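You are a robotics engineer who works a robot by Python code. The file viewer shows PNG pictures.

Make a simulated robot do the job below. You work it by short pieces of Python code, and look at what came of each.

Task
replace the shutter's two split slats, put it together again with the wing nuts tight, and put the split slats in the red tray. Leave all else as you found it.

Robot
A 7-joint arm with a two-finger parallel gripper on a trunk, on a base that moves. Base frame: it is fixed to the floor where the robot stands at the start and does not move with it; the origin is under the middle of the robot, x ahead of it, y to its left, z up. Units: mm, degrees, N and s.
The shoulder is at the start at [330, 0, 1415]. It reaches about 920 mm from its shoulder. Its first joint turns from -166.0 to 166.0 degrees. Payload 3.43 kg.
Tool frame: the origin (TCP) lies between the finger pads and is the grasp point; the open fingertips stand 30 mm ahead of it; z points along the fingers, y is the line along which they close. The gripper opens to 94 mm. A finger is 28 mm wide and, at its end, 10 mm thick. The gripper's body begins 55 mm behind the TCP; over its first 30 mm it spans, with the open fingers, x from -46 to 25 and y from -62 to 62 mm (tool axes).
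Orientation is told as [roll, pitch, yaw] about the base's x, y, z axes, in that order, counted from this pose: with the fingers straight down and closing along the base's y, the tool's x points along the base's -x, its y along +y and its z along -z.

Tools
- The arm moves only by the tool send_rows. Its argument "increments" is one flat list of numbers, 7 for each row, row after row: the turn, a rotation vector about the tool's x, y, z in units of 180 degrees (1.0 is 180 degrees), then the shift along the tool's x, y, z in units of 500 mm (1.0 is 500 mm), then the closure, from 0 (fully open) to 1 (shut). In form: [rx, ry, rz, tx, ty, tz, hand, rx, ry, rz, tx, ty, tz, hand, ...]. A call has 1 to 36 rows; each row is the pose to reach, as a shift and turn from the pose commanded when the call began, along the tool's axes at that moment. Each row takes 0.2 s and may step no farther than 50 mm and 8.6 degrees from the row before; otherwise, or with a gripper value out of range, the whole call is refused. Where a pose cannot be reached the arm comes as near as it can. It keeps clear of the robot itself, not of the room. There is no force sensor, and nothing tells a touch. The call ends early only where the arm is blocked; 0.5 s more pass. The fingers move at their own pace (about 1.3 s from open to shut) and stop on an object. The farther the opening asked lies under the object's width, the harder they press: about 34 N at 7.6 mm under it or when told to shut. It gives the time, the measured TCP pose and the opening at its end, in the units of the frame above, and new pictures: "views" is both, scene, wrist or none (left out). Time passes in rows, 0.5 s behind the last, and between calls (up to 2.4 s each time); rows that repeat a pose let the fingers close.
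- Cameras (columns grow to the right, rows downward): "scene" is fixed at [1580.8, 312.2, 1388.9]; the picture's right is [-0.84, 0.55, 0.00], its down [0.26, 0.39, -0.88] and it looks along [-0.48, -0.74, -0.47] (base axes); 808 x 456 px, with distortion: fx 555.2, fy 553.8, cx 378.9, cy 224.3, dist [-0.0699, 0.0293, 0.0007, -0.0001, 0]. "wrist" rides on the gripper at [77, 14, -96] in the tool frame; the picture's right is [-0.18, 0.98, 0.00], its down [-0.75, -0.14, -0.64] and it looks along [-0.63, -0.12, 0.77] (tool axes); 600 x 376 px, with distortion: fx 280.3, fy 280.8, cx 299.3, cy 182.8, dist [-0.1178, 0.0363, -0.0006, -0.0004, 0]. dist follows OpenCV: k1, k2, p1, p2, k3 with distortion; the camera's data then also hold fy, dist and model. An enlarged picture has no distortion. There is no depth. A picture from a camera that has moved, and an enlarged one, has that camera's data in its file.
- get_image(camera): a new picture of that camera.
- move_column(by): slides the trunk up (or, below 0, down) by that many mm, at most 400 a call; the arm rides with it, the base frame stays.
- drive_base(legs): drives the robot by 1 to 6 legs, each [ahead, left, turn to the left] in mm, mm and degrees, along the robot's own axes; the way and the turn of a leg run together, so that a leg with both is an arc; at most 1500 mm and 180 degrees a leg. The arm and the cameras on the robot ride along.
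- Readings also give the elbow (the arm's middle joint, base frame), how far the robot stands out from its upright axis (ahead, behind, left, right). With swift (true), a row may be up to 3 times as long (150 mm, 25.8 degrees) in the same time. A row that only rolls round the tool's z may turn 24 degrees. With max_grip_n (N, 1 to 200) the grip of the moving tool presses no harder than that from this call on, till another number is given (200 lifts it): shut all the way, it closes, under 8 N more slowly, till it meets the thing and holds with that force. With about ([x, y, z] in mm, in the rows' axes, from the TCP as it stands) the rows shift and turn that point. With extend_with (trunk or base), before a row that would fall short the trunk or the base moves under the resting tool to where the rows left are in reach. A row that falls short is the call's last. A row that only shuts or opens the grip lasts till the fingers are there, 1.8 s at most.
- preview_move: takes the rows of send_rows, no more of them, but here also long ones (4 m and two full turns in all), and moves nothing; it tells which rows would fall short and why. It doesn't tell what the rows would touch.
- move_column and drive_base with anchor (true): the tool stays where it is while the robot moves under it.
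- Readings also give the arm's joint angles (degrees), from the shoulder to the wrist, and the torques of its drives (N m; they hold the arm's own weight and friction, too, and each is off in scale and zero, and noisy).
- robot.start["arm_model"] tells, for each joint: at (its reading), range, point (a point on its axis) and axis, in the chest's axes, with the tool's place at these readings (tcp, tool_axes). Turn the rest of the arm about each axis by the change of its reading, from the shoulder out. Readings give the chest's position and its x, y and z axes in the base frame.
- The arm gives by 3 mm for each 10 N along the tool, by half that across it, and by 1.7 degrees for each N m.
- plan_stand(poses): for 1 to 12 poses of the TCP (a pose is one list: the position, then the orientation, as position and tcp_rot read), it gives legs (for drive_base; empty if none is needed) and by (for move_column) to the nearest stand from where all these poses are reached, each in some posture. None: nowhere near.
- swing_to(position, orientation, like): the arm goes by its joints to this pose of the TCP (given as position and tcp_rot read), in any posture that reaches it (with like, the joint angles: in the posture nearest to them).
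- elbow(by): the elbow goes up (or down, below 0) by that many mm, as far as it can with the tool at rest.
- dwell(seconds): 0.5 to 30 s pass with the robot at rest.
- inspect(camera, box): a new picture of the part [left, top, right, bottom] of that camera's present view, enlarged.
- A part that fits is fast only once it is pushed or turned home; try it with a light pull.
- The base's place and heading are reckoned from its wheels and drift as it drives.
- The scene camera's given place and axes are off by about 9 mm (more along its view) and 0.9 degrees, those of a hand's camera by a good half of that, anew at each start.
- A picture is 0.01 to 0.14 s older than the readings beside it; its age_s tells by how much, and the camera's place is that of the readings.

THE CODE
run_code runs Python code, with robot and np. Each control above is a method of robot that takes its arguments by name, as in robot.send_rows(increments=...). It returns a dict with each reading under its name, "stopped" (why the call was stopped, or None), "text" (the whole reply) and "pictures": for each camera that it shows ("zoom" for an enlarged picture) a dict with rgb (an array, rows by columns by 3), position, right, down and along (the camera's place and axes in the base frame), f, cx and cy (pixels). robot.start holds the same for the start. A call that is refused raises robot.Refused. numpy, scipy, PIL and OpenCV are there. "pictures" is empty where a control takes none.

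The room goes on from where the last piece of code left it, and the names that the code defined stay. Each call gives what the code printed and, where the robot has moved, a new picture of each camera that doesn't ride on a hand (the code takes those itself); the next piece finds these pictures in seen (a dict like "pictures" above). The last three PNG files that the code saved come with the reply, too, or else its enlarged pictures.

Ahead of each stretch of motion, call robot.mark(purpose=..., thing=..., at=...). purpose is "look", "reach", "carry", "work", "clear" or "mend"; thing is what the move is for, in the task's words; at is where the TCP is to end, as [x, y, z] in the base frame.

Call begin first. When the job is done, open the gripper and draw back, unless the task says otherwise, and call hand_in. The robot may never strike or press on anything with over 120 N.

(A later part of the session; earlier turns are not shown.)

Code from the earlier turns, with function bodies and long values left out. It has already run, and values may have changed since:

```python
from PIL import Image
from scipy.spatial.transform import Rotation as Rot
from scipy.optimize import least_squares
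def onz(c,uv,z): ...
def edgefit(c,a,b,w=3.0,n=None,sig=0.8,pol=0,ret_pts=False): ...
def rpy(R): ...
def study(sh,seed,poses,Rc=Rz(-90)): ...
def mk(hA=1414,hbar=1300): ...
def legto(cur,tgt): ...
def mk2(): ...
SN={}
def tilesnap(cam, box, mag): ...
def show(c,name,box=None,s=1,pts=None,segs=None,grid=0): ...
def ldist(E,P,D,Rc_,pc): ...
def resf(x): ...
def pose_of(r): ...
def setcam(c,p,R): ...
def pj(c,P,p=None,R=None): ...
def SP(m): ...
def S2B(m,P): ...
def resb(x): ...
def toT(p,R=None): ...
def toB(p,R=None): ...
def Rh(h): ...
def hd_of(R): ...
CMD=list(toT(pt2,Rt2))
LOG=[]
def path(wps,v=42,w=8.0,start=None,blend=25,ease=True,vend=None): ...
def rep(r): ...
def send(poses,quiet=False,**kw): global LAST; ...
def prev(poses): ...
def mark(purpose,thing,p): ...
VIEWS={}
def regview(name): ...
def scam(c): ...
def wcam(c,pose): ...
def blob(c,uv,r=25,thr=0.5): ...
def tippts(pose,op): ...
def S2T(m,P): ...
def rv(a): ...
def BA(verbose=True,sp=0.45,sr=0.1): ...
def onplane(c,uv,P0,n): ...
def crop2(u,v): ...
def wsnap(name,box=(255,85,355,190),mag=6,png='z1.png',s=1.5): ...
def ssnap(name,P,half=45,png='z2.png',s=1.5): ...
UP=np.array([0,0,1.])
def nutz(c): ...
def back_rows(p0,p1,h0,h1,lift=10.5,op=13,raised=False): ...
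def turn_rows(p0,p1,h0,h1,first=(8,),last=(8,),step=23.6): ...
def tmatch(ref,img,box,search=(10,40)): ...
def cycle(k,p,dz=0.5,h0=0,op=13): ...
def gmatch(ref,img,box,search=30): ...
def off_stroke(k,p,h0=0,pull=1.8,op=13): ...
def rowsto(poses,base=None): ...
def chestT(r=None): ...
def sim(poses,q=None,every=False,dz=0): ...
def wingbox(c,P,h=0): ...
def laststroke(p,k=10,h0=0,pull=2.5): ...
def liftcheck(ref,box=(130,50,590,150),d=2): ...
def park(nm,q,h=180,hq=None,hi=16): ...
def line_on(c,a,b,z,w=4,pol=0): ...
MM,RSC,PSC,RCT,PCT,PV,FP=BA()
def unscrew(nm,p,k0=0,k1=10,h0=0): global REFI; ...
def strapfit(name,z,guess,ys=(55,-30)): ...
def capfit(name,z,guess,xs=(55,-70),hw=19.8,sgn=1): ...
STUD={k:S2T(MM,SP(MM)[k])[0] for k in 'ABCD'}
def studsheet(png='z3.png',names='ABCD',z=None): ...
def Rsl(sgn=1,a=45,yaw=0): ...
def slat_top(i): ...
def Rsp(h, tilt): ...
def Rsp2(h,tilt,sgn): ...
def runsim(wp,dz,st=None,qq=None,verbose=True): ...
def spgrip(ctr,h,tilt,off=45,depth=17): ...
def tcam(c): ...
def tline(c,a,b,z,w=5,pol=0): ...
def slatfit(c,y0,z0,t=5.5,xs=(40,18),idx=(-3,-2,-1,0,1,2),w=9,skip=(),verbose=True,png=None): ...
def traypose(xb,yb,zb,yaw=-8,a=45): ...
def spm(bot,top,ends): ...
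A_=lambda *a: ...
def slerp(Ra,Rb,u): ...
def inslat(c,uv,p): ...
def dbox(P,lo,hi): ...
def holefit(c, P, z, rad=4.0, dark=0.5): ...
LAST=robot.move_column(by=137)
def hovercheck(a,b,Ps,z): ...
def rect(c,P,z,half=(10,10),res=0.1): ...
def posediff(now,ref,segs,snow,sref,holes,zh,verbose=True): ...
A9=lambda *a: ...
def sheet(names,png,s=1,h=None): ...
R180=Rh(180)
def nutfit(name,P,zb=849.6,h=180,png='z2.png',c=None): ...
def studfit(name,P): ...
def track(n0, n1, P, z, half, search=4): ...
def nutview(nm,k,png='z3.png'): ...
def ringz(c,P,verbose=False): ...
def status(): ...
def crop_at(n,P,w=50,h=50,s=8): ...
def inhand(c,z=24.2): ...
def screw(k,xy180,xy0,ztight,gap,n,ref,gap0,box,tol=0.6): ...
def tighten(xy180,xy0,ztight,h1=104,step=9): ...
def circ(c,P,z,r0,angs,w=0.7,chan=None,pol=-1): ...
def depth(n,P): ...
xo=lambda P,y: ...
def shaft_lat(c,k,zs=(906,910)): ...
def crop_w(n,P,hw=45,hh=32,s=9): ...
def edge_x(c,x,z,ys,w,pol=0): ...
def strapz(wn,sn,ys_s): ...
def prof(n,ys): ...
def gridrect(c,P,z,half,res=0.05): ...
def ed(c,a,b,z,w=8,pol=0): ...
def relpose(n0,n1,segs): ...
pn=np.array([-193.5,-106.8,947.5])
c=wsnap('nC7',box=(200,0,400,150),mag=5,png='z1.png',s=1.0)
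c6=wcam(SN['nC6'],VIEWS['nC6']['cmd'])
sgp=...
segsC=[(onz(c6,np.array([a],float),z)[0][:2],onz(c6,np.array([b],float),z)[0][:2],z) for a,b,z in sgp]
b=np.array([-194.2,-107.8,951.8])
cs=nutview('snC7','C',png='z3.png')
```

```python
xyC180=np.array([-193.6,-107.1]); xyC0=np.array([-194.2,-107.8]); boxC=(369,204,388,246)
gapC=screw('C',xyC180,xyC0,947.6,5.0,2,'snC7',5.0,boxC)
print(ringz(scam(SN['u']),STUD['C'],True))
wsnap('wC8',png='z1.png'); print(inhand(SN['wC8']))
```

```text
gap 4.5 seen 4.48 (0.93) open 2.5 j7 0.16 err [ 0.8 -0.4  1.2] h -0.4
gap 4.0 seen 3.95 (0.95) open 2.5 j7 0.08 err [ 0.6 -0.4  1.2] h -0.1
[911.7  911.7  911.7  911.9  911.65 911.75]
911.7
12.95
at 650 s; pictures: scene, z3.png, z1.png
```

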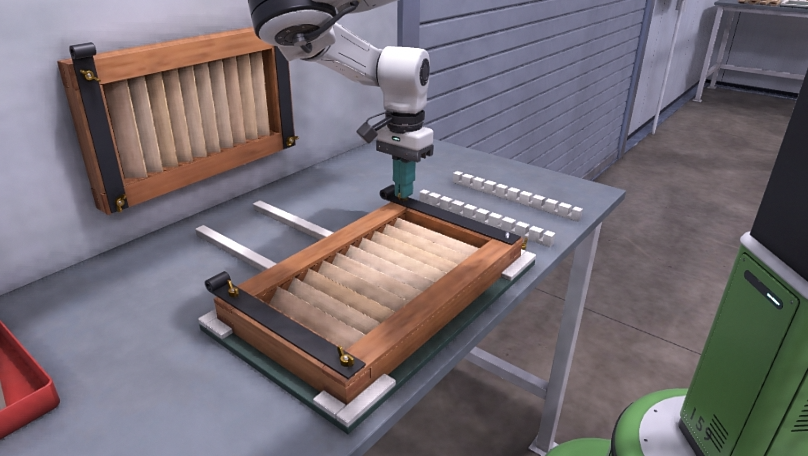

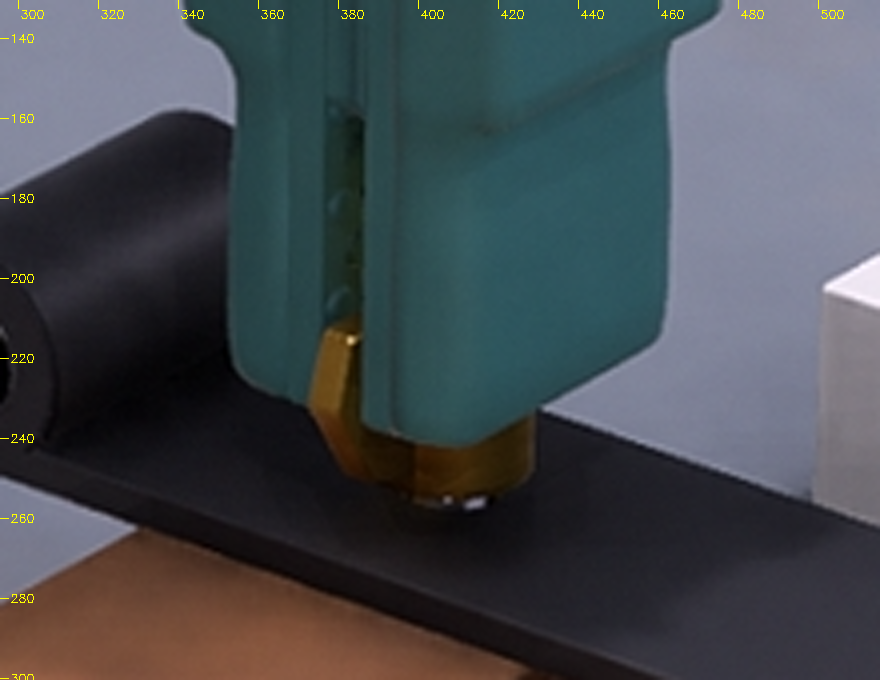

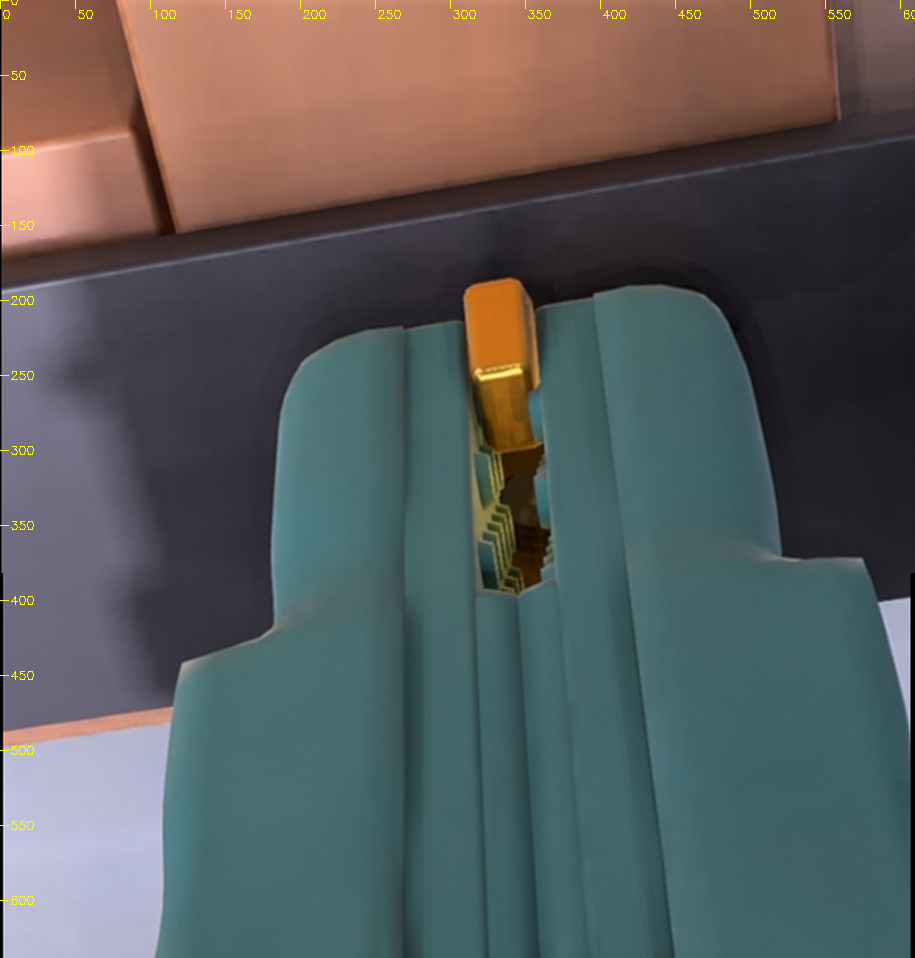

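```python
xyC180=np.array([-193.1,-107.1]); xyC0=np.array([-194.3,-107.8])
gapC=screw('C',xyC180,xyC0,947.7,gapC,5,'snC7',5.0,boxC)
print(ringz(scam(SN['u']),STUD['C'],True))
wsnap('wC9',png='z1.png'); print(inhand(SN['wC9']))
```

```text
gap 3.5 seen 3.52 (0.99) open 2.5 j7 0.07 err [-1.5  0.1  0.2] h 0.0
gap 3.0 seen 3.08 (0.99) open 2.5 j7 0.09 err [-1.1 -1.6  2. ] h -0.2
gap 2.5 seen 2.47 (0.99) open 2.5 j7 0.05 err [-0.1 -0.6  1.8] h -0.2
gap 2.0 seen 2.12 (0.99) open 2.5 j7 0.14 err [-0.1 -0.5  2. ] h -0.2
gap 1.5 seen 1.51 (0.99) open 2.5 j7 0.11 err [-1.6 -0.7  0.4] h -0.3
[909.35 908.95 908.9  909.05 909.   909.05]
909.02
14.7
at 681 s; pictures: scene, z3.png, z1.png
```

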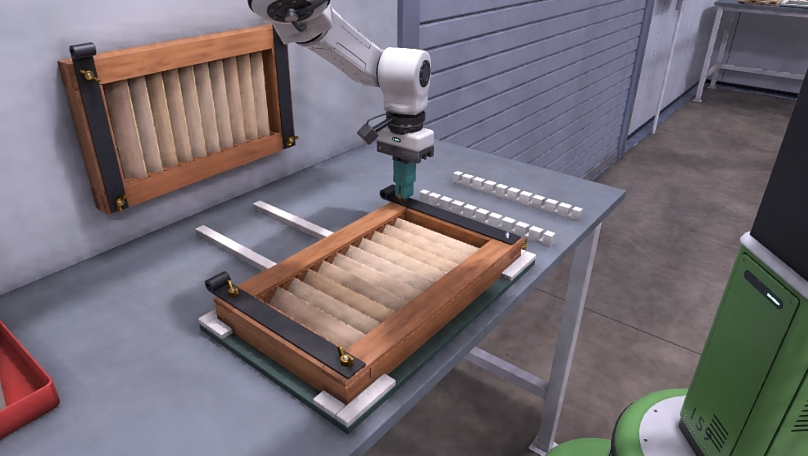

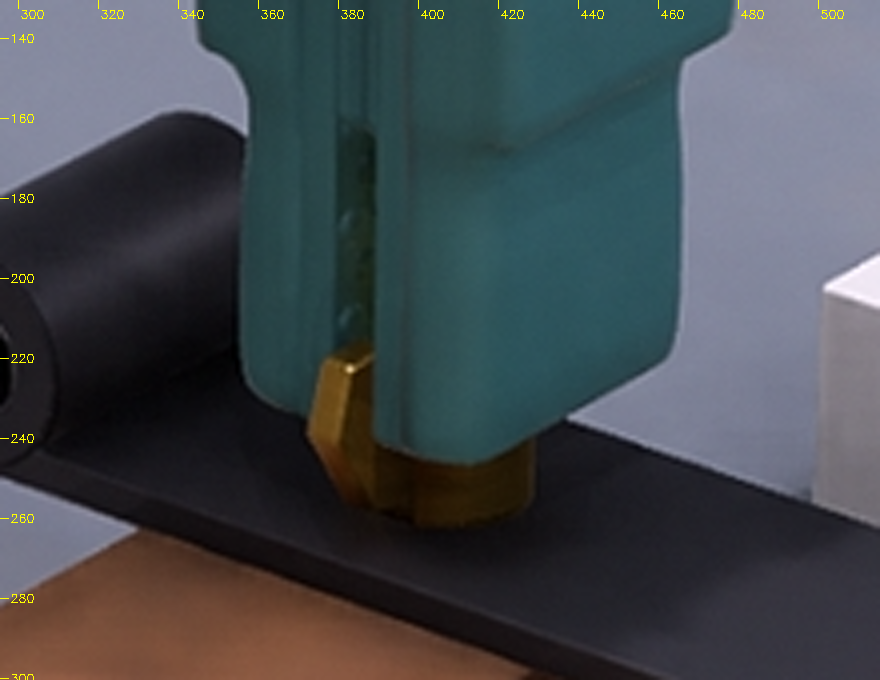

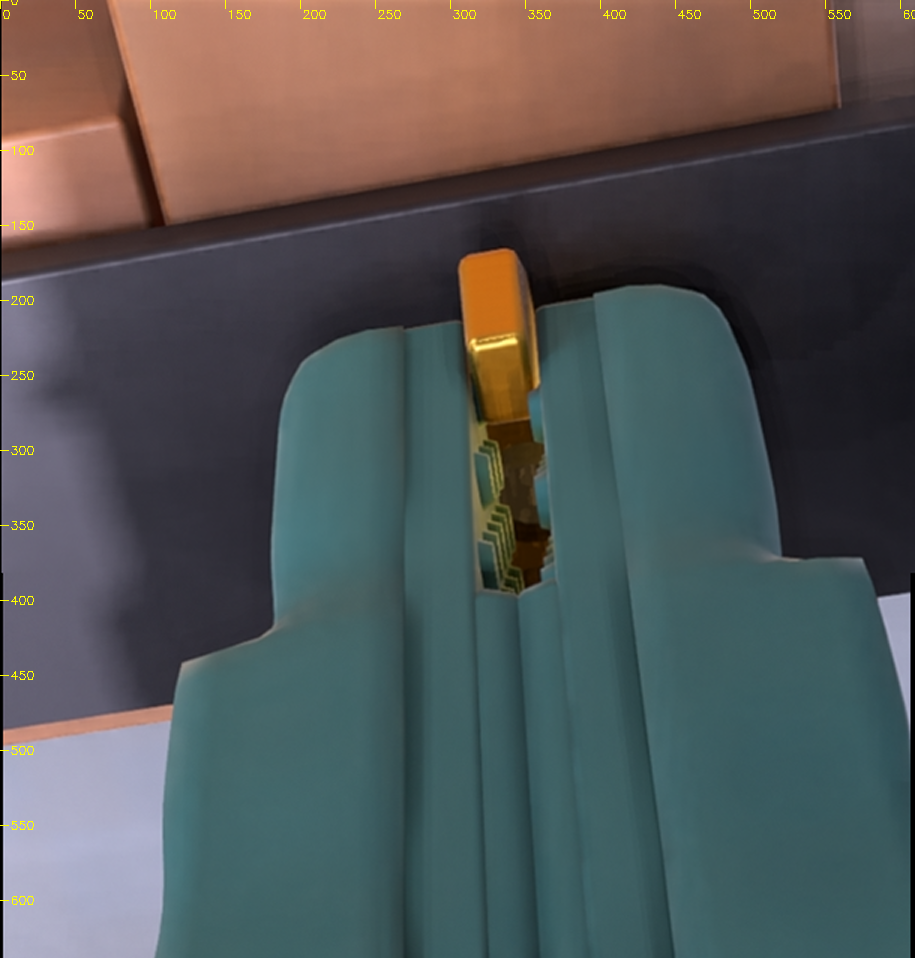

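```python
xyC180=np.array([-193.3,-107.1]); xyC0=np.array([-194.2,-107.8])
gapC=screw('C',xyC180,xyC0,947.7,gapC,1,'snC7',5.0,boxC)
print(ringz(scam(SN['u']),STUD['C'],True))
if LAST['opening']<2.8 and LAST['joint torques'][-1]<0.3:
    gapC=screw('C',xyC180,xyC0,947.7,gapC,1,'snC7',5.0,boxC)
    print(ringz(scam(SN['u']),STUD['C'],True))
wsnap('wC10',png='z1.png'); print(inhand(SN['wC10']))
```

```text
gap 1.0 seen 1.16 (0.99) open 2.5 j7 0.19 err [ 0.1 -1.1  1. ] h 0.0
[908.7  908.6  908.6  908.6  908.6  908.65]
908.6
gap 0.5 seen 0.72 (0.99) open 2.5 j7 0.19 err [-1.2 -1.9  1.7] h 0.4
[908.6  908.4  908.35 908.3  908.4  908.4 ]
908.4
15.15
at 693 s; pictures: scene, z3.png, z1.png
```

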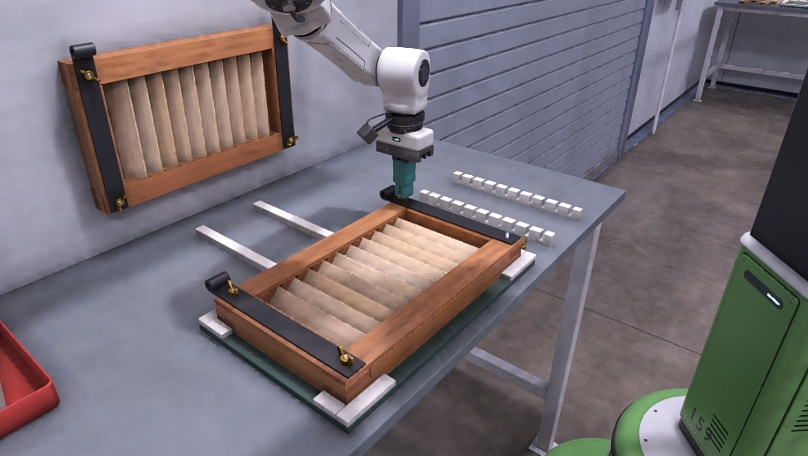

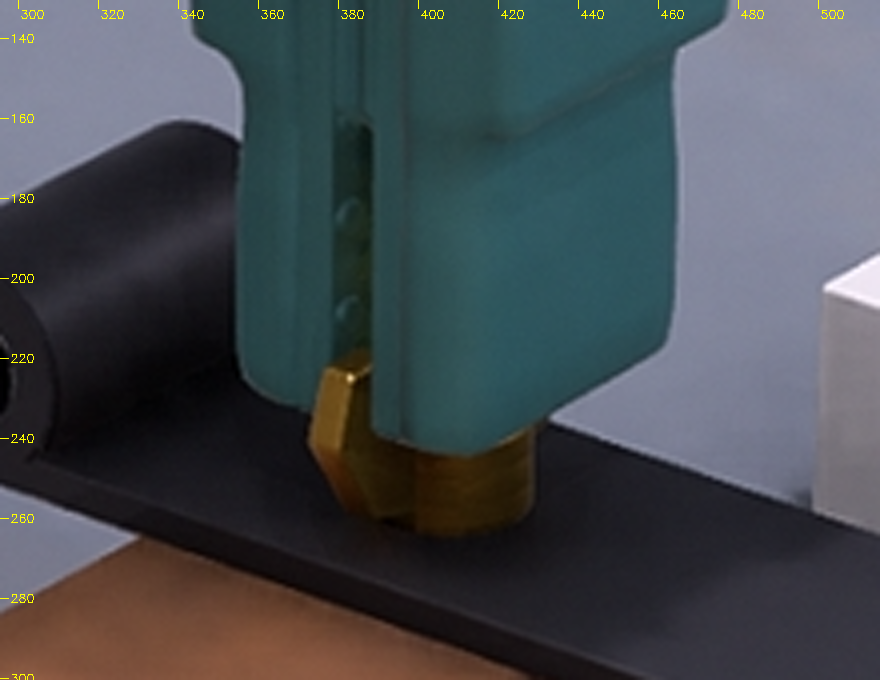

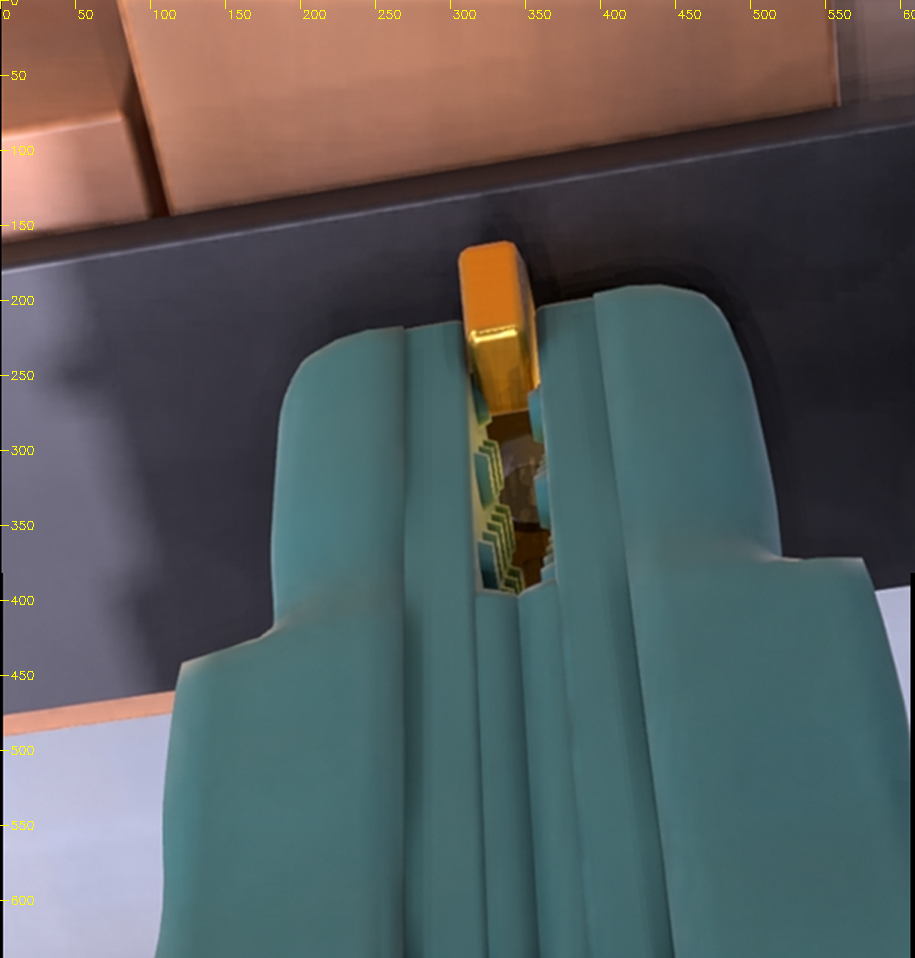

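```python
hC=tighten(xyC180,xyC0,947.1,h1=108)
cs=nutview('tC1','C',png='z3.png'); print(ringz(cs,STUD['C'],True))
wsnap('tC1w',png='z1.png');
```

```text
h cmd 108.0 lag 0.8 open 13.5 j7 0.38 err [10.7 -8.4  1.9] q7 -87.8
[908.75 908.65 908.6  908.55 908.55 908.45]
908.57
at 698 s; pictures: scene, z3.png, z1.png
```

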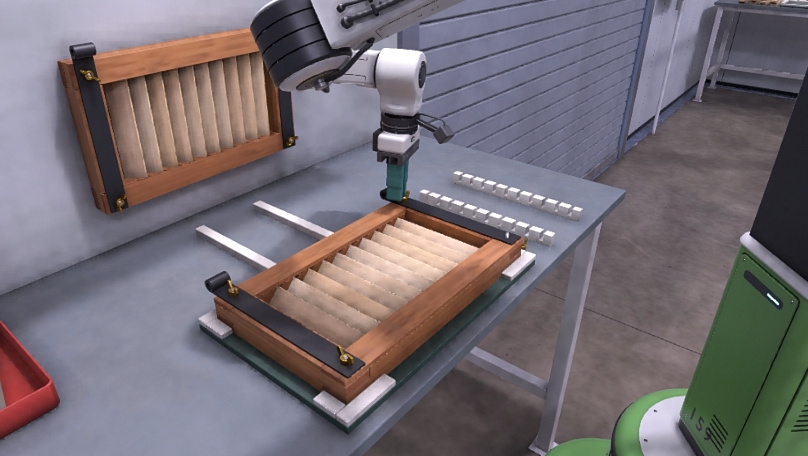

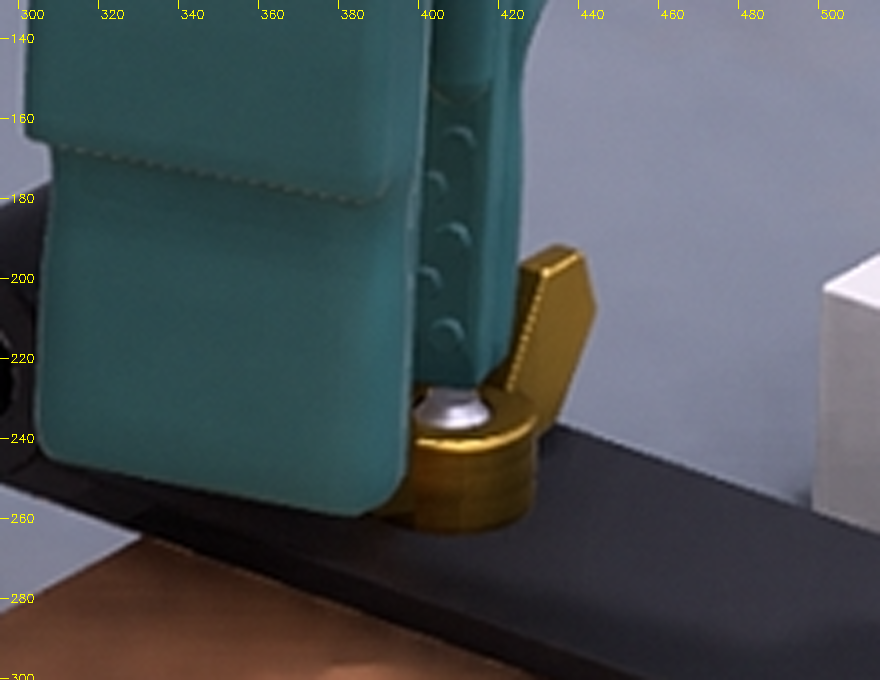

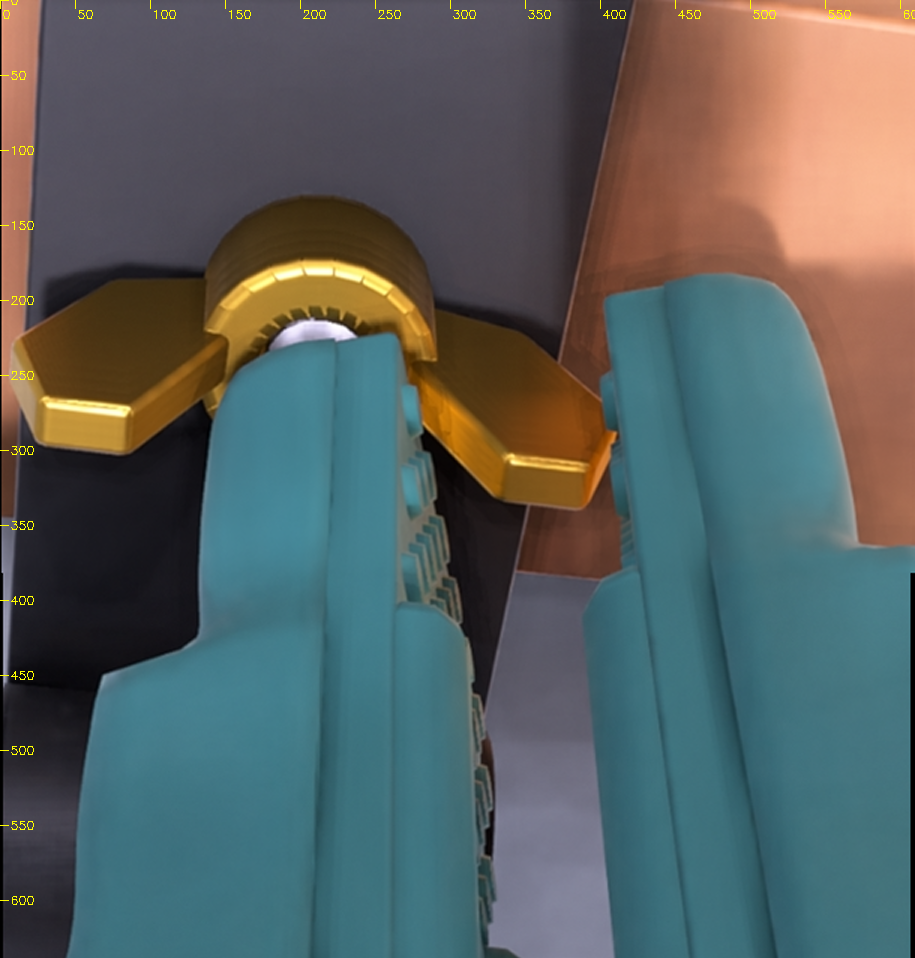

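```python
print(LAST['text'])
for L in LOG[-14:]:
    r=L[3]; e=toT(*pose_of(r)); print(L[0].round(1),round(hd_of(L[1]),1),(e[0]-L[0]).round(1),r['opening'],r['joint angles'],r['joint torques'])
e=toT(*pose_of(LAST)); print(e[1].round(3))
print([k for k in SN.keys()][-40:])
```

```text
clock: 698.3
position: [1018.1, -471.9, 949.3]
tcp_rot: [1.1, -1.8, -55.5]
opening: 13.5
joint angles: [-5.0, 67.8, 114.1, 106.7, -58.9, -76.3, -87.8]
joint torques: [10.89, 0.98, -5.7, 11.06, -5.97, 4.31, 0.38]
elbow: [1278.0, -304.9, 1258.3]
joints allow a turn about the tool's z of: [280.0, -140.0]
trunk travel left (down, up): [-608.0, 2.0]
robot x, y, heading: [716.2, 58.6, -32.2]
stands out: [748.0, 449.0, 320.0, 356.0]
chest position: [994.2, -119.2, 1412.8]
chest axes: [[0.8449, -0.5349, -0.0008], [0.5349, 0.8449, -0.0003], [0.0008, -0.0002, 1.0]]
[-194.8 -108.6  962. ] 180.0 [ 1.  -0.4  1. ] 2.5 [-19.1, 37.6, 94.4, 111.3, -38.8, -104.1, -135.6] [0.5, 9.33, -4.39, 3.36, -1.03, -0.07, 0.2]
[-193.1 -107.   960.5] 180.0 [ 0.6 -2.5  1.6] 2.5 [-19.9, 37.6, 95.0, 111.4, -38.7, -103.9, -135.3] [-0.06, 8.51, -4.34, 4.46, -0.93, 0.09, 0.05]
[-193.5 -106.8  952. ] 180.0 [-0.6 -1.8  1.8] 2.5 [-20.3, 37.2, 95.8, 110.7, -38.0, -102.9, -134.9] [-0.35, 8.42, -3.89, 3.02, -1.02, 0.08, 0.14]
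[-194.2 -107.8  951.8] 0.0 [-0.8  0.2  1.4] 2.5 [-0.5, 74.3, 118.9, 106.7, -65.3, -68.5, 17.2] [-0.17, 15.2, -5.23, -0.71, -0.29, -0.26, 0.15]
[-194.2 -107.8  952.1] 0.0 [ 0.8 -0.4  1.2] 2.5 [0.4, 75.5, 119.9, 106.7, -65.9, -67.3, 16.5] [1.29, 14.33, -6.51, 1.15, -0.91, 0.74, 0.16]
[-194.2 -107.8  951.6] 0.0 [ 0.6 -0.4  1.2] 2.5 [1.0, 76.0, 120.5, 106.3, -66.3, -66.4, 15.9] [0.76, 15.72, -7.49, 1.35, -0.86, 0.61, 0.08]
[-194.3 -107.8  951.2] 0.0 [-1.5  0.1  0.2] 2.5 [1.6, 76.7, 121.2, 106.3, -66.6, -65.4, 15.0] [-0.26, 16.72, -8.03, 1.9, -1.06, -0.09, 0.07]
[-194.3 -107.8  950.7] 0.0 [-1.1 -1.6  2. ] 2.5 [2.3, 77.8, 122.0, 106.4, -67.4, -64.2, 14.8] [1.15, 15.6, -7.19, 0.39, -0.54, 0.59, 0.09]
[-194.3 -107.8  950.2] 0.0 [-0.1 -0.6  1.8] 2.5 [2.8, 78.4, 122.7, 106.1, -68.0, -63.2, 14.6] [1.11, 16.75, -7.31, 0.39, -0.83, 0.45, 0.05]
[-194.3 -107.8  949.7] 0.0 [-0.1 -0.5  2. ] 2.5 [3.9, 79.7, 123.7, 106.3, -68.4, -62.0, 13.4] [1.25, 14.04, -7.8, 0.95, -1.02, 0.92, 0.14]
[-194.3 -107.8  949.2] 0.0 [-1.6 -0.7  0.4] 2.5 [4.5, 80.4, 124.5, 106.2, -68.8, -60.7, 12.9] [-0.36, 16.62, -6.4, 0.5, -0.81, -0.12, 0.11]
[-194.2 -107.8  948.7] 0.0 [ 0.1 -1.1  1. ] 2.5 [5.0, 80.8, 125.4, 105.7, -69.1, -59.7, 12.5] [1.37, 16.44, -6.38, 0.31, -0.53, 0.42, 0.19]
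[-194.2 -107.8  948.2] 0.0 [-1.2 -1.9  1.7] 2.5 [5.7, 81.8, 126.1, 105.7, -70.1, -58.5, 12.0] [0.12, 17.62, -5.87, -0.96, -0.43, -0.17, 0.19]
[-193.7 -107.4  947.4] 108.0 [10.7 -8.4  1.9] 13.5 [-5.0, 67.8, 114.1, 106.7, -58.9, -76.3, -87.8] [10.89, 0.98, -5.7, 11.06, -5.97, 4.31, 0.38]
[[-0.323  0.946  0.028]
 [ 0.946  0.324 -0.024]
 [-0.031  0.019 -0.999]]
['nB5', 'snB5', 'snB6', 'snB7', 'tB1', 'tB1w', 'tB2', 'tB2w', 'X0', 'sX0', 'sX2', 'X2', 'sX3', 'X3', 'sX4', 'X4', 'sX5', 'X5', 'sXD', 'sXC', 'X5b', 'sXD2', 'sXC2', 'X6', 'X7', 'sX7', 'sY0', 'sY1', 'nC1', 'nC5', 'snC5', 'nC6', 'nC7', 'snC7', 'wC7', 'wC8', 'wC9', 'wC10', 'tC1', 'tC1w']
at 698 s; pictures: none, as the robot has not moved
```

```python
e=toT(*pose_of(LAST))
c=wcam(SN['tC1w'],(e[0]-[0,0,1.1],e[1]))
sheet([rect(c,STUD['C'][:2],923,half=(22,16)),rect(c,STUD['C'][:2],914.9,half=(22,16))],'z2.png',1.2)
print([k for k in SN.keys()])
```

```text
['w2', 's2', 's2sp', 's2f', 'w2h', 'w3', 's3f', 'w4', 's4', 'w5', 's5', 'w6', 's6', 'w7', 's7', 's8', 'w8', 'sk1', 'sk2', 'wk', 'sk3', 'sk4', 'sk5', 'sk6', 'sk7', 'sk8', 'e10', 'e11', 'e11b', 'pC', 'spC', 'pC2', 'D0', 'sD0', 'u', 'eD', 'lc', 'pD', 'pD2', 'S0', 'sS0', 'S1', 'sS1', 'S2', 'sS2', 'S3', 'sS3', 'S4', 'A0', 'sA0', 'eA', 'seA', 'lcs', 'pA', 'pA2', 'B0', 'sB0', 'eB', 'seB', 'pB', 'pB2', 'T0', 'sT0', 'T1', 'sT1', 'T2', 'sT2', 'T3', 'sT3', 'T4', 'K0', 'sK0', 'stA', 'stB', 'stC', 'stD', 'K1', 'sK1', 'sK2', 'sK3', 'K3', 'K4', 'K5', 'L0', 'sL0', 'sL3', 'L3', 'L4', 'L5', 'sOpen', 'G0', 'sG0', 'G0b', 'G1', 'sG1', 'G2', 'G3', 'sG3', 'G4', 'sG4', 'R0', 'R1', 'sR1', 'R2', 'sR2', 'H0', 'sH0', 'H1', 'H3', 'sH3', 'H4', 'sH4', 'R3', 'sR3', 'R4', 'sR4', 'ssp', 'N0', 'sN0', 'N1', 'sN1', 'N2', 'sN2', 'N3', 'sN3', 'N4', 'sN4', 'M0', 'sM0', 'sM0b', 'M1', 'sM1', 'M2', 'sM2', 'M3',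 'sM3', 'M4', 'sM4', 'U0', 'sU0', 'U1', 'sU1', 'sU2', 'sU3', 'sU4', 'sU5', 'V0', 'sV0', 'sV2', 'sV3', 'sV4', 'sV5', 'sV6', 'sV7', 'W0', 'sW2', 'W2', 'W2b', 'sW3', 'W3', 'sW4', 'W4', 'nA', 'snA', 'sAll', 'nA1', 'nA2', 'nA3', 'snA3', 'nA4', 'nA5', 'snA5', 'snA6', 'nA6', 'snA7', 'nA7', 'tA0', 'tA0w', 'tA1', 'tA1w', 'tA2', 'tA2w', 'nB1', 'nB3', 'nB5', 'snB5', 'snB6', 'snB7', 'tB1', 'tB1w', 'tB2', 'tB2w', 'X0', 'sX0', 'sX2', 'X2', 'sX3', 'X3', 'sX4', 'X4', 'sX5', 'X5', 'sXD', 'sXC', 'X5b', 'sXD2', 'sXC2', 'X6', 'X7', 'sX7', 'sY0', 'sY1', 'nC1', 'nC5', 'snC5', 'nC6', 'nC7', 'snC7', 'wC7', 'wC8', 'wC9', 'wC10', 'tC1', 'tC1w']
at 698 s; pictures: z2.png
```

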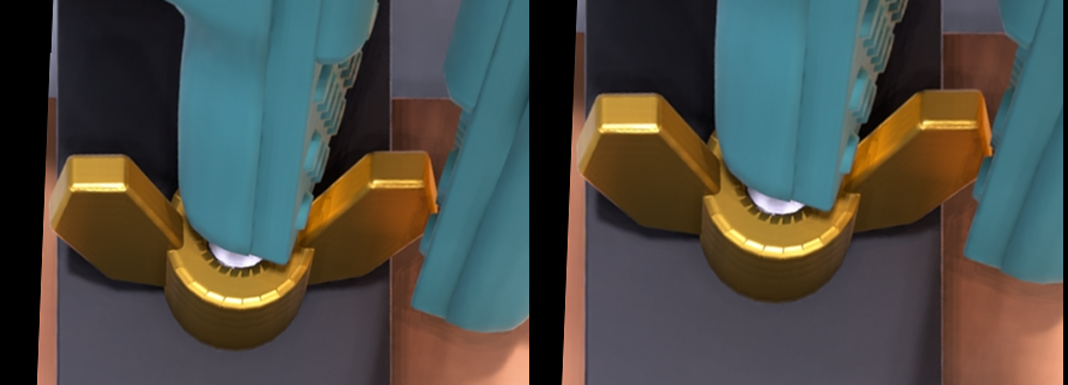

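```python
for i,L in enumerate(LOG):
    r=L[3]
    p=L[0]
    near=[k for k in STUD if np.linalg.norm(STUD[k][:2]-p[:2])<5]
    if near and p[2]<950 and r['opening']<20 and (r['clock']>430 or near[0]=='C' or near[0]=='D'):
        e=toT(*pose_of(r)); print(i,r['clock'],near[0],p.round(1),'h %.1f read %.1f'%(hd_of(L[1]),hd_of(e[1])),(e[0]-p).round(1),'cmd',L[2],'open',r['opening'],'j7',r['joint torques'][-1])
```

```text
2 24.7 C [-194.5 -108.5  948. ] h 0.0 read 0.0 [-0.2 -0.5  1.3] cmd 0 open 2.1 j7 0.13
3 26.7 C [-194.5 -108.5  948.2] h 90.0 read 90.1 [-0.8 -1.   0.8] cmd 0 open 2.4 j7 0.01
5 31.9 C [-194.5 -108.5  948.5] h 0.0 read -0.2 [0.8 0.8 0.8] cmd 13 open 13.3 j7 0.1
6 37.6 C [-194.5 -108.5  949. ] h 0.0 read -0.2 [-0.7 -0.4  1. ] cmd 13 open 13.3 j7 0.07
7 43.6 C [-194.5 -108.5  949.5] h 0.0 read 0.0 [-0.7  0.2  0.5] cmd 13 open 13.3 j7 0.02
20 97.2 D [-193.4  110.6  947.6] h 0.0 read 0.0 [-0.6  0.5  2.2] cmd 13 open 13.2 j7 0.09
21 103.5 D [-193.4  110.6  948.1] h 0.0 read 0.0 [-0.6 -1.3 -0. ] cmd 13 open 13.2 j7 0.18
22 109.1 D [-193.4  110.6  948.6] h 0.0 read 0.0 [ 0.5 -0.3  1.5] cmd 13 open 13.2 j7 0.04
23 115.3 D [-193.4  110.6  949.1] h 0.0 read -0.1 [0.5 0.1 1.4] cmd 13 open 13.2 j7 0.1
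24 120.9 D [-193.4  110.6  949.6] h 0.0 read -0.1 [-0.9 -0.3  2.2] cmd 13 open 13.2 j7 0.11
145 503.4 A [ 201.7 -109.6  949.9] h 0.0 read -0.2 [ 0.1 -0.4  0.7] cmd 0 open 2.3 j7 0.05
146 509.2 A [ 201.7 -109.6  949.4] h 0.0 read 0.0 [-1.9  0.2  0.8] cmd 0 open 2.3 j7 0.08
147 515.3 A [ 201.7 -109.6  948.9] h 0.0 read -0.1 [-1.   0.4  0.9] cmd 0 open 2.3 j7 0.1
148 521.3 A [ 201.7 -109.6  948.4] h 0.0 read -0.1 [-0.5 -0.2  0.6] cmd 0 open 2.3 j7 0.05
149 527.2 A [ 201.7 -109.6  947.9] h 0.0 read -0.1 [-0.1 -0.1  0.9] cmd 0 open 2.3 j7 0.19
150 532.7 A [ 201.9 -109.5  947.6] h 70.0 read 71.6 [-0.7 -0.5  1.3] cmd 0 open 4.2 j7 0.97
151 533.3 A [ 201.9 -109.5  947.6] h 66.0 read 67.8 [ 0.2 -0.7  1.3] cmd 0 open 5.5 j7 1.1
164 584.4 B [201.4 110.9 949.6] h 0.0 read -0.3 [ 0.3 -1.3  1.9] cmd 0 open 2.3 j7 0.09
165 590.5 B [201.4 110.9 949.1] h 0.0 read -0.2 [ 0.6 -0.9  1.3] cmd 0 open 2.3 j7 0.14
166 596.5 B [201.4 110.9 948.6] h 0.0 read -0.2 [-0.8 -0.4  1.6] cmd 0 open 2.3 j7 0.14
167 602.5 B [201.4 110.9 948.1] h 0.0 read -0.1 [ 1.5 -0.1  2.1] cmd 0 open 2.3 j7 0.17
168 607.7 B [201.7 111.2 947.9] h 104.0 read 105.0 [ 0.7 -0.5  3.7] cmd 0 open 2.6 j7 0.64
169 608.3 B [201.7 111.2 947.9] h 95.0 read 96.5 [ 0.8 -0.5  3.7] cmd 0 open 2.6 j7 0.72
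170 609.1 B [201.6 111.2 947.8] h 86.0 read 87.5 [ 0.9 -0.5  3.7] cmd 0 open 2.6 j7 0.76
171 609.9 B [201.6 111.2 947.8] h 77.0 read 78.4 [ 0.8 -0.5  3.7] cmd 0 open 3.8 j7 0.98
172 610.6 B [201.6 111.1 947.8] h 72.0 read 73.7 [ 0.9 -0.5  3.7] cmd 0 open 4.2 j7 0.87
173 611.3 B [201.6 111.1 947.8] h 67.0 read 68.9 [ 1.  -0.6  3.6] cmd 0 open 5.6 j7 1.06
193 675.0 C [-194.3 -107.8  949.7] h 0.0 read -0.2 [-0.1 -0.5  2. ] cmd 0 open 2.5 j7 0.14
194 681.0 C [-194.3 -107.8  949.2] h 0.0 read -0.3 [-1.6 -0.7  0.4] cmd 0 open 2.5 j7 0.11
195 687.0 C [-194.2 -107.8  948.7] h 0.0 read 0.0 [ 0.1 -1.1  1. ] cmd 0 open 2.5 j7 0.19
196 693.0 C [-194.2 -107.8  948.2] h 0.0 read 0.4 [-1.2 -1.9  1.7] cmd 0 open 2.5 j7 0.19
197 698.3 C [-193.7 -107.4  947.4] h 108.0 read 108.8 [10.7 -8.4  1.9] cmd 0 open 13.5 j7 0.38
at 698 s; pictures: none, as the robot has not moved
```

```python
p1=np.array([-183.2,-116.8,948.3]); hv=np.r_[xyC180,963.0]
mark('mend','wing nut',hv)
rows=[((CMD[0]+p1)/2,Rh(108.3),0),(p1,Rh(108.6),0),(p1,Rh(108.6),17),(p1+5*UP,Rh(108.6),17),(p1+13*UP,Rh(108.6),17),
      ((p1+hv)/2*[1,1,0]+963*UP,Rh(116.5),16),(hv,Rh(124.5),15),(hv,Rh(148),14),(hv,Rh(171.5),14),(hv,Rh(179.3),14)]
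send(rows)
wsnap('tC2w',box=(250,60,350,170)); im=depth('tC2w',STUD['C']); Image.fromarray(im).save('z2.png')
cs=nutview('tC2','C',png='z3.png'); print(ringz(cs,STUD['C'],True))
```

```text
t 701.2 cmd [-193.3 -107.1  963. ] h 179.3 err [-0.7 -0.8  1.7] [ 0.1 -0.1  0.4] open 14.1 q [-12.1, 55.0, 104.4, 109.8, -52.6, -90.3, -149.9] tq [0.87, 12.61, -6.01, 3.02, -0.99, -0.01, 0.09] el [ 107.   23. 1194.] chest z 1412.7 
tC2w stud [-193.86 -108.18    1.97] 0.011 60 ring [-193.18 -108.27    6.79] 0.01 64 along -0.688 across 0.007 dz 1.26
[908.95 908.8  908.85 908.85 908.75 908.8 ]
908.82
at 701 s; pictures: scene, z1.png, z2.png, z3.png
```

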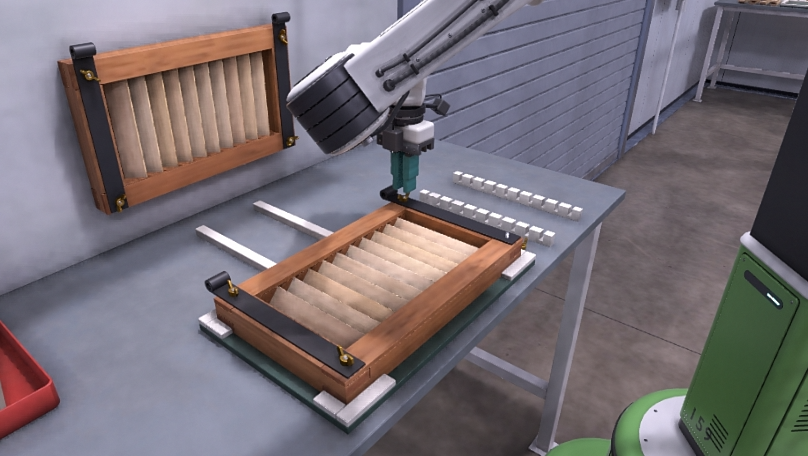

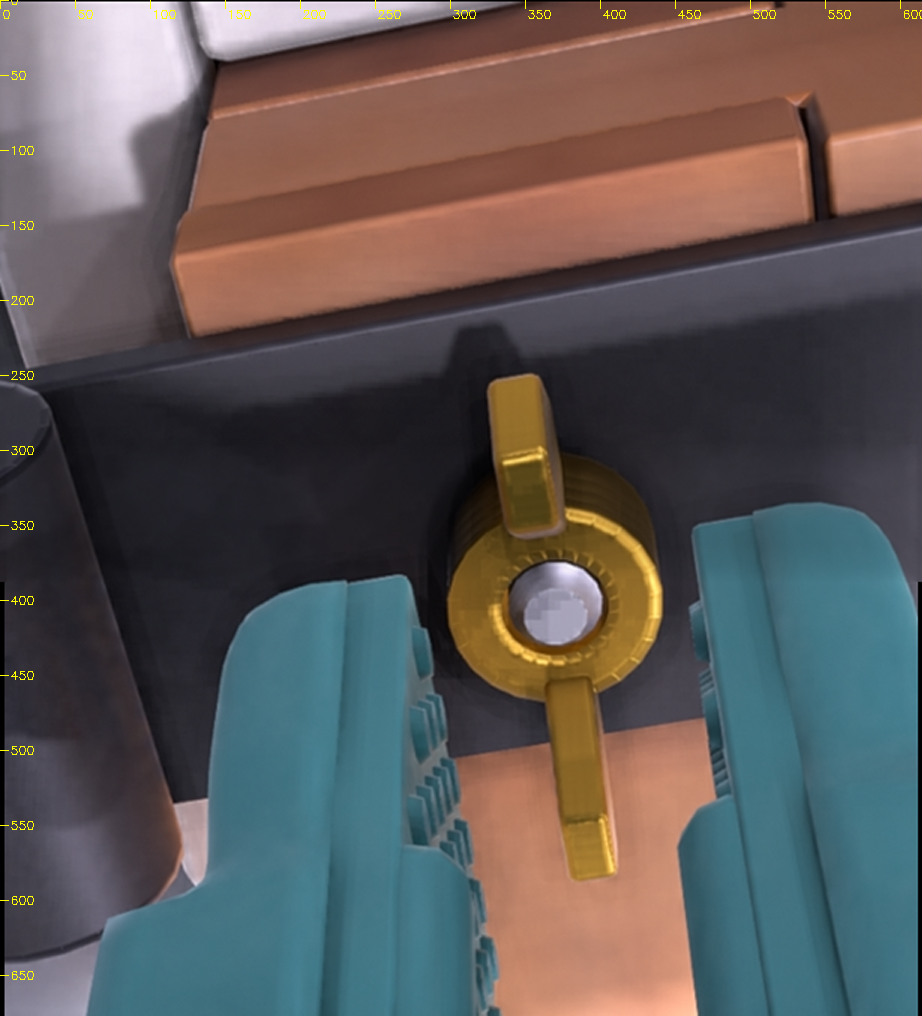

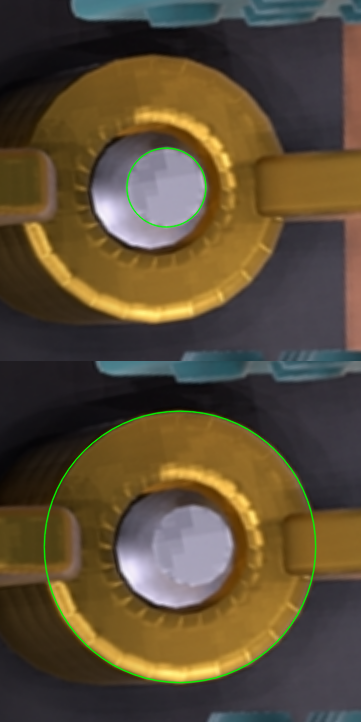

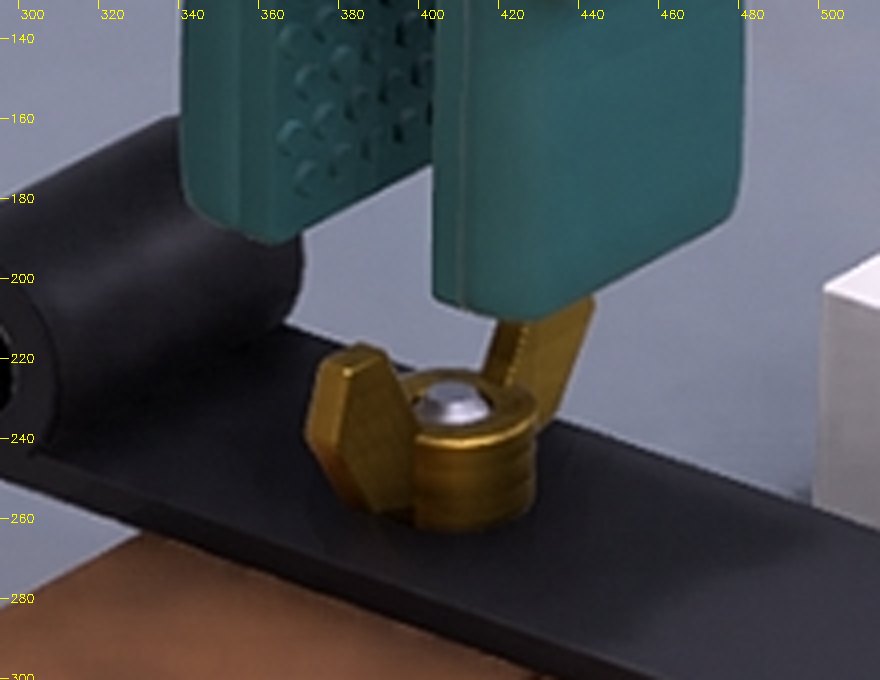

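```python
for n,k in (('w2','C'),('w2h','C'),('D0','D'),('A0','A'),('B0','B'),('tA2w','A'),('tB2w','B'),('tC2w','C')):
    try: depth(n,STUD[k])
    except Exception as ex: print(n,repr(ex))
c=wcam(SN['tC2w'],VIEWS['tC2w']['cmd'])
nutfit('tC2w',STUD['C'][:2],zb=907.5,h=180,png='z2.png')
```

```text
w2 stud [-194.06 -108.6     2.03] 0.04 60 ring [-193.64 -108.54    6.59] 0.03 60 along -0.387 across -0.159 dz 0.85
w2h KeyError('w2h')
D0 stud [-193.32  110.59    1.97] 0.018 52 ring [-193.97  110.64    6.77] 0.01 64 along -0.653 across -0.014 dz 1.20
A0 stud [ 202.29 -109.53    1.95] 0.019 55 ring [ 201.63 -109.44    6.74] 0.01 64 along -0.660 across 0.027 dz 1.22
B0 stud [202.   110.32   1.95] 0.023 51 ring [201.43 110.35   6.78] 0.011 64 along -0.568 across -0.021 dz 1.03
tA2w stud [ 202.59 -109.94    1.97] 0.01 60 ring [ 202.42 -110.55    6.8 ] 0.011 64 along -0.634 across -0.003 dz 1.14
tB2w stud [201.98 111.63   1.96] 0.01 60 ring [201.8  111.04   6.75] 0.01 64 along -0.615 across 0.002 dz 1.15
tC2w stud [-193.86 -108.18    1.97] 0.011 60 ring [-193.18 -108.27    6.79] 0.01 64 along -0.688 across 0.007 dz 1.26
tC2w ring [-193.63 -108.63] 6.35 hole [-193.63 -108.33] 3.19 wings [-1.15  0.01] h 177.5
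at 701 s; pictures: z2.png
```

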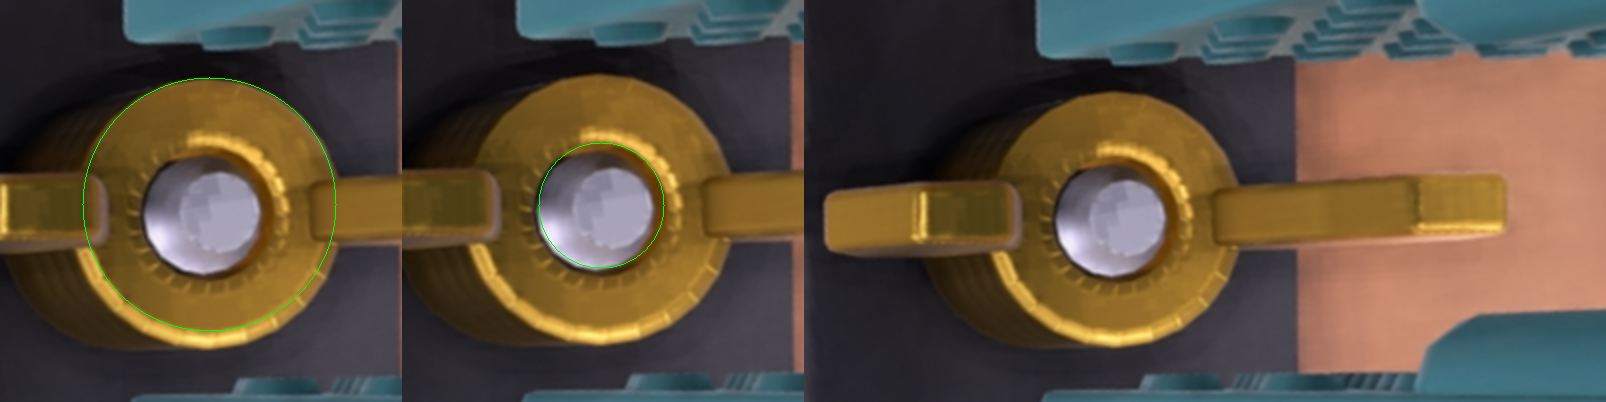

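```python
a=np.array([-193.8,-108.1,947.6])
mark('work','wing nut',a)
send([(a+8*UP,Rh(178.2),13),(a+2*UP,Rh(178.2),13),(a,Rh(178.2),13),(a,Rh(178.2),0)],quiet=True); status()
wsnap('tC3w',png='z1.png'); print(inhand(SN['tC3w'])); cs=nutview('tC3','C',png='z3.png')
```

```text
h cmd 178.2 lag 0.2 open 2.4 j7 0.11 err [0.1 0.9 1.8] q7 -147.8
14.8
at 703 s; pictures: scene, z1.png, z3.png
```

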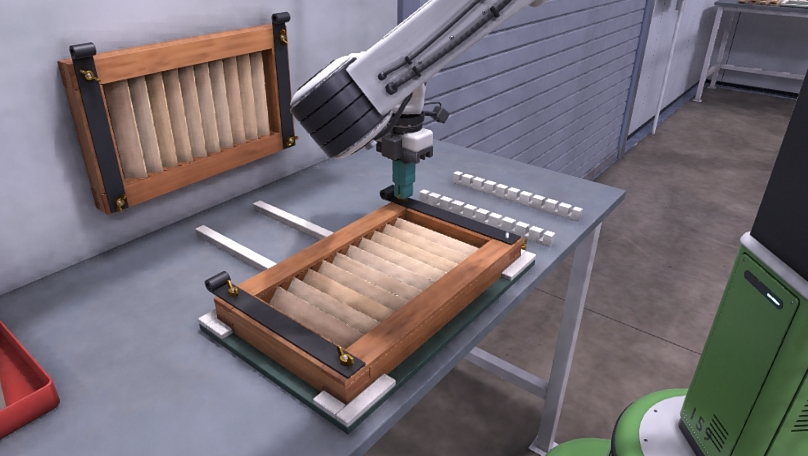

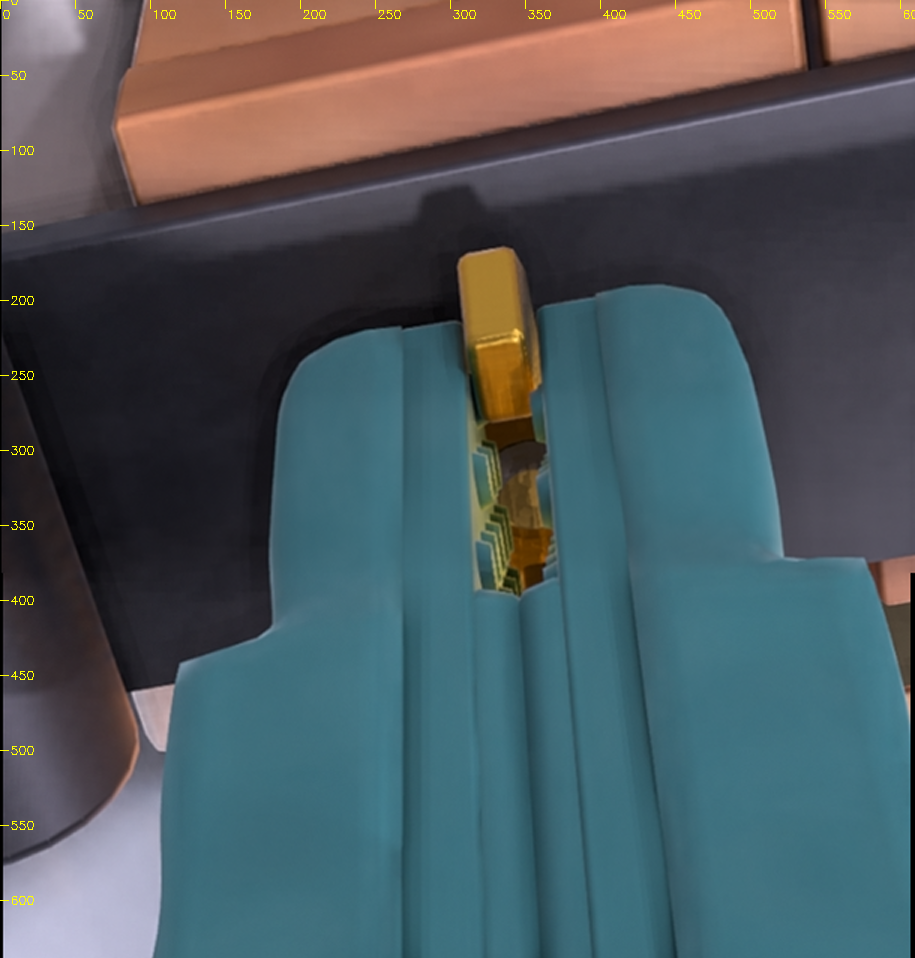

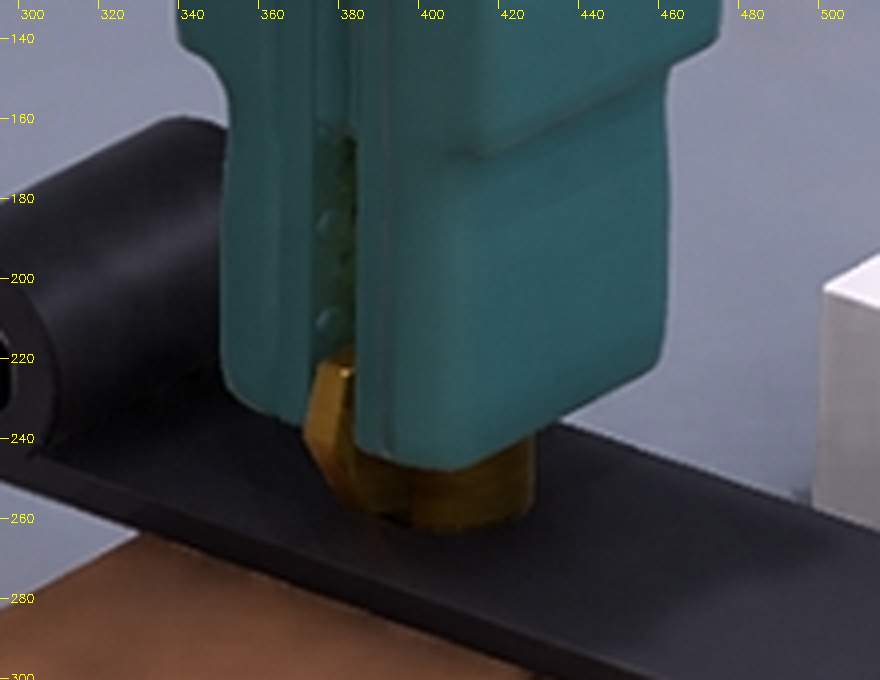

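```python
def creep(p,h,hmin,lim=4.6,step=6,step2=4):
    while LAST['opening']<lim and h>hmin:
        st_=step if LAST['opening']<2.8 else step2
        send([(p,Rh(h-st_/2),0),(p,Rh(h-st_),0)],quiet=True); h-=st_; status()
    return h
aC=np.array([-194.0,-108.1,947.6])
mark('work','wing nut',aC)
hC=creep(aC,178.2,150)
wsnap('tC4w',png='z1.png'); cs=nutview('tC4','C',png='z3.png')
```

```text
h cmd 172.2 lag 1.7 open 4.3 j7 0.91 err [0.2 0.7 1.5] q7 -143.7
h cmd 168.2 lag 2.0 open 5.8 j7 0.96 err [0.  0.9 1.5] q7 -141.0
at 704 s; pictures: scene, z1.png, z3.png
```

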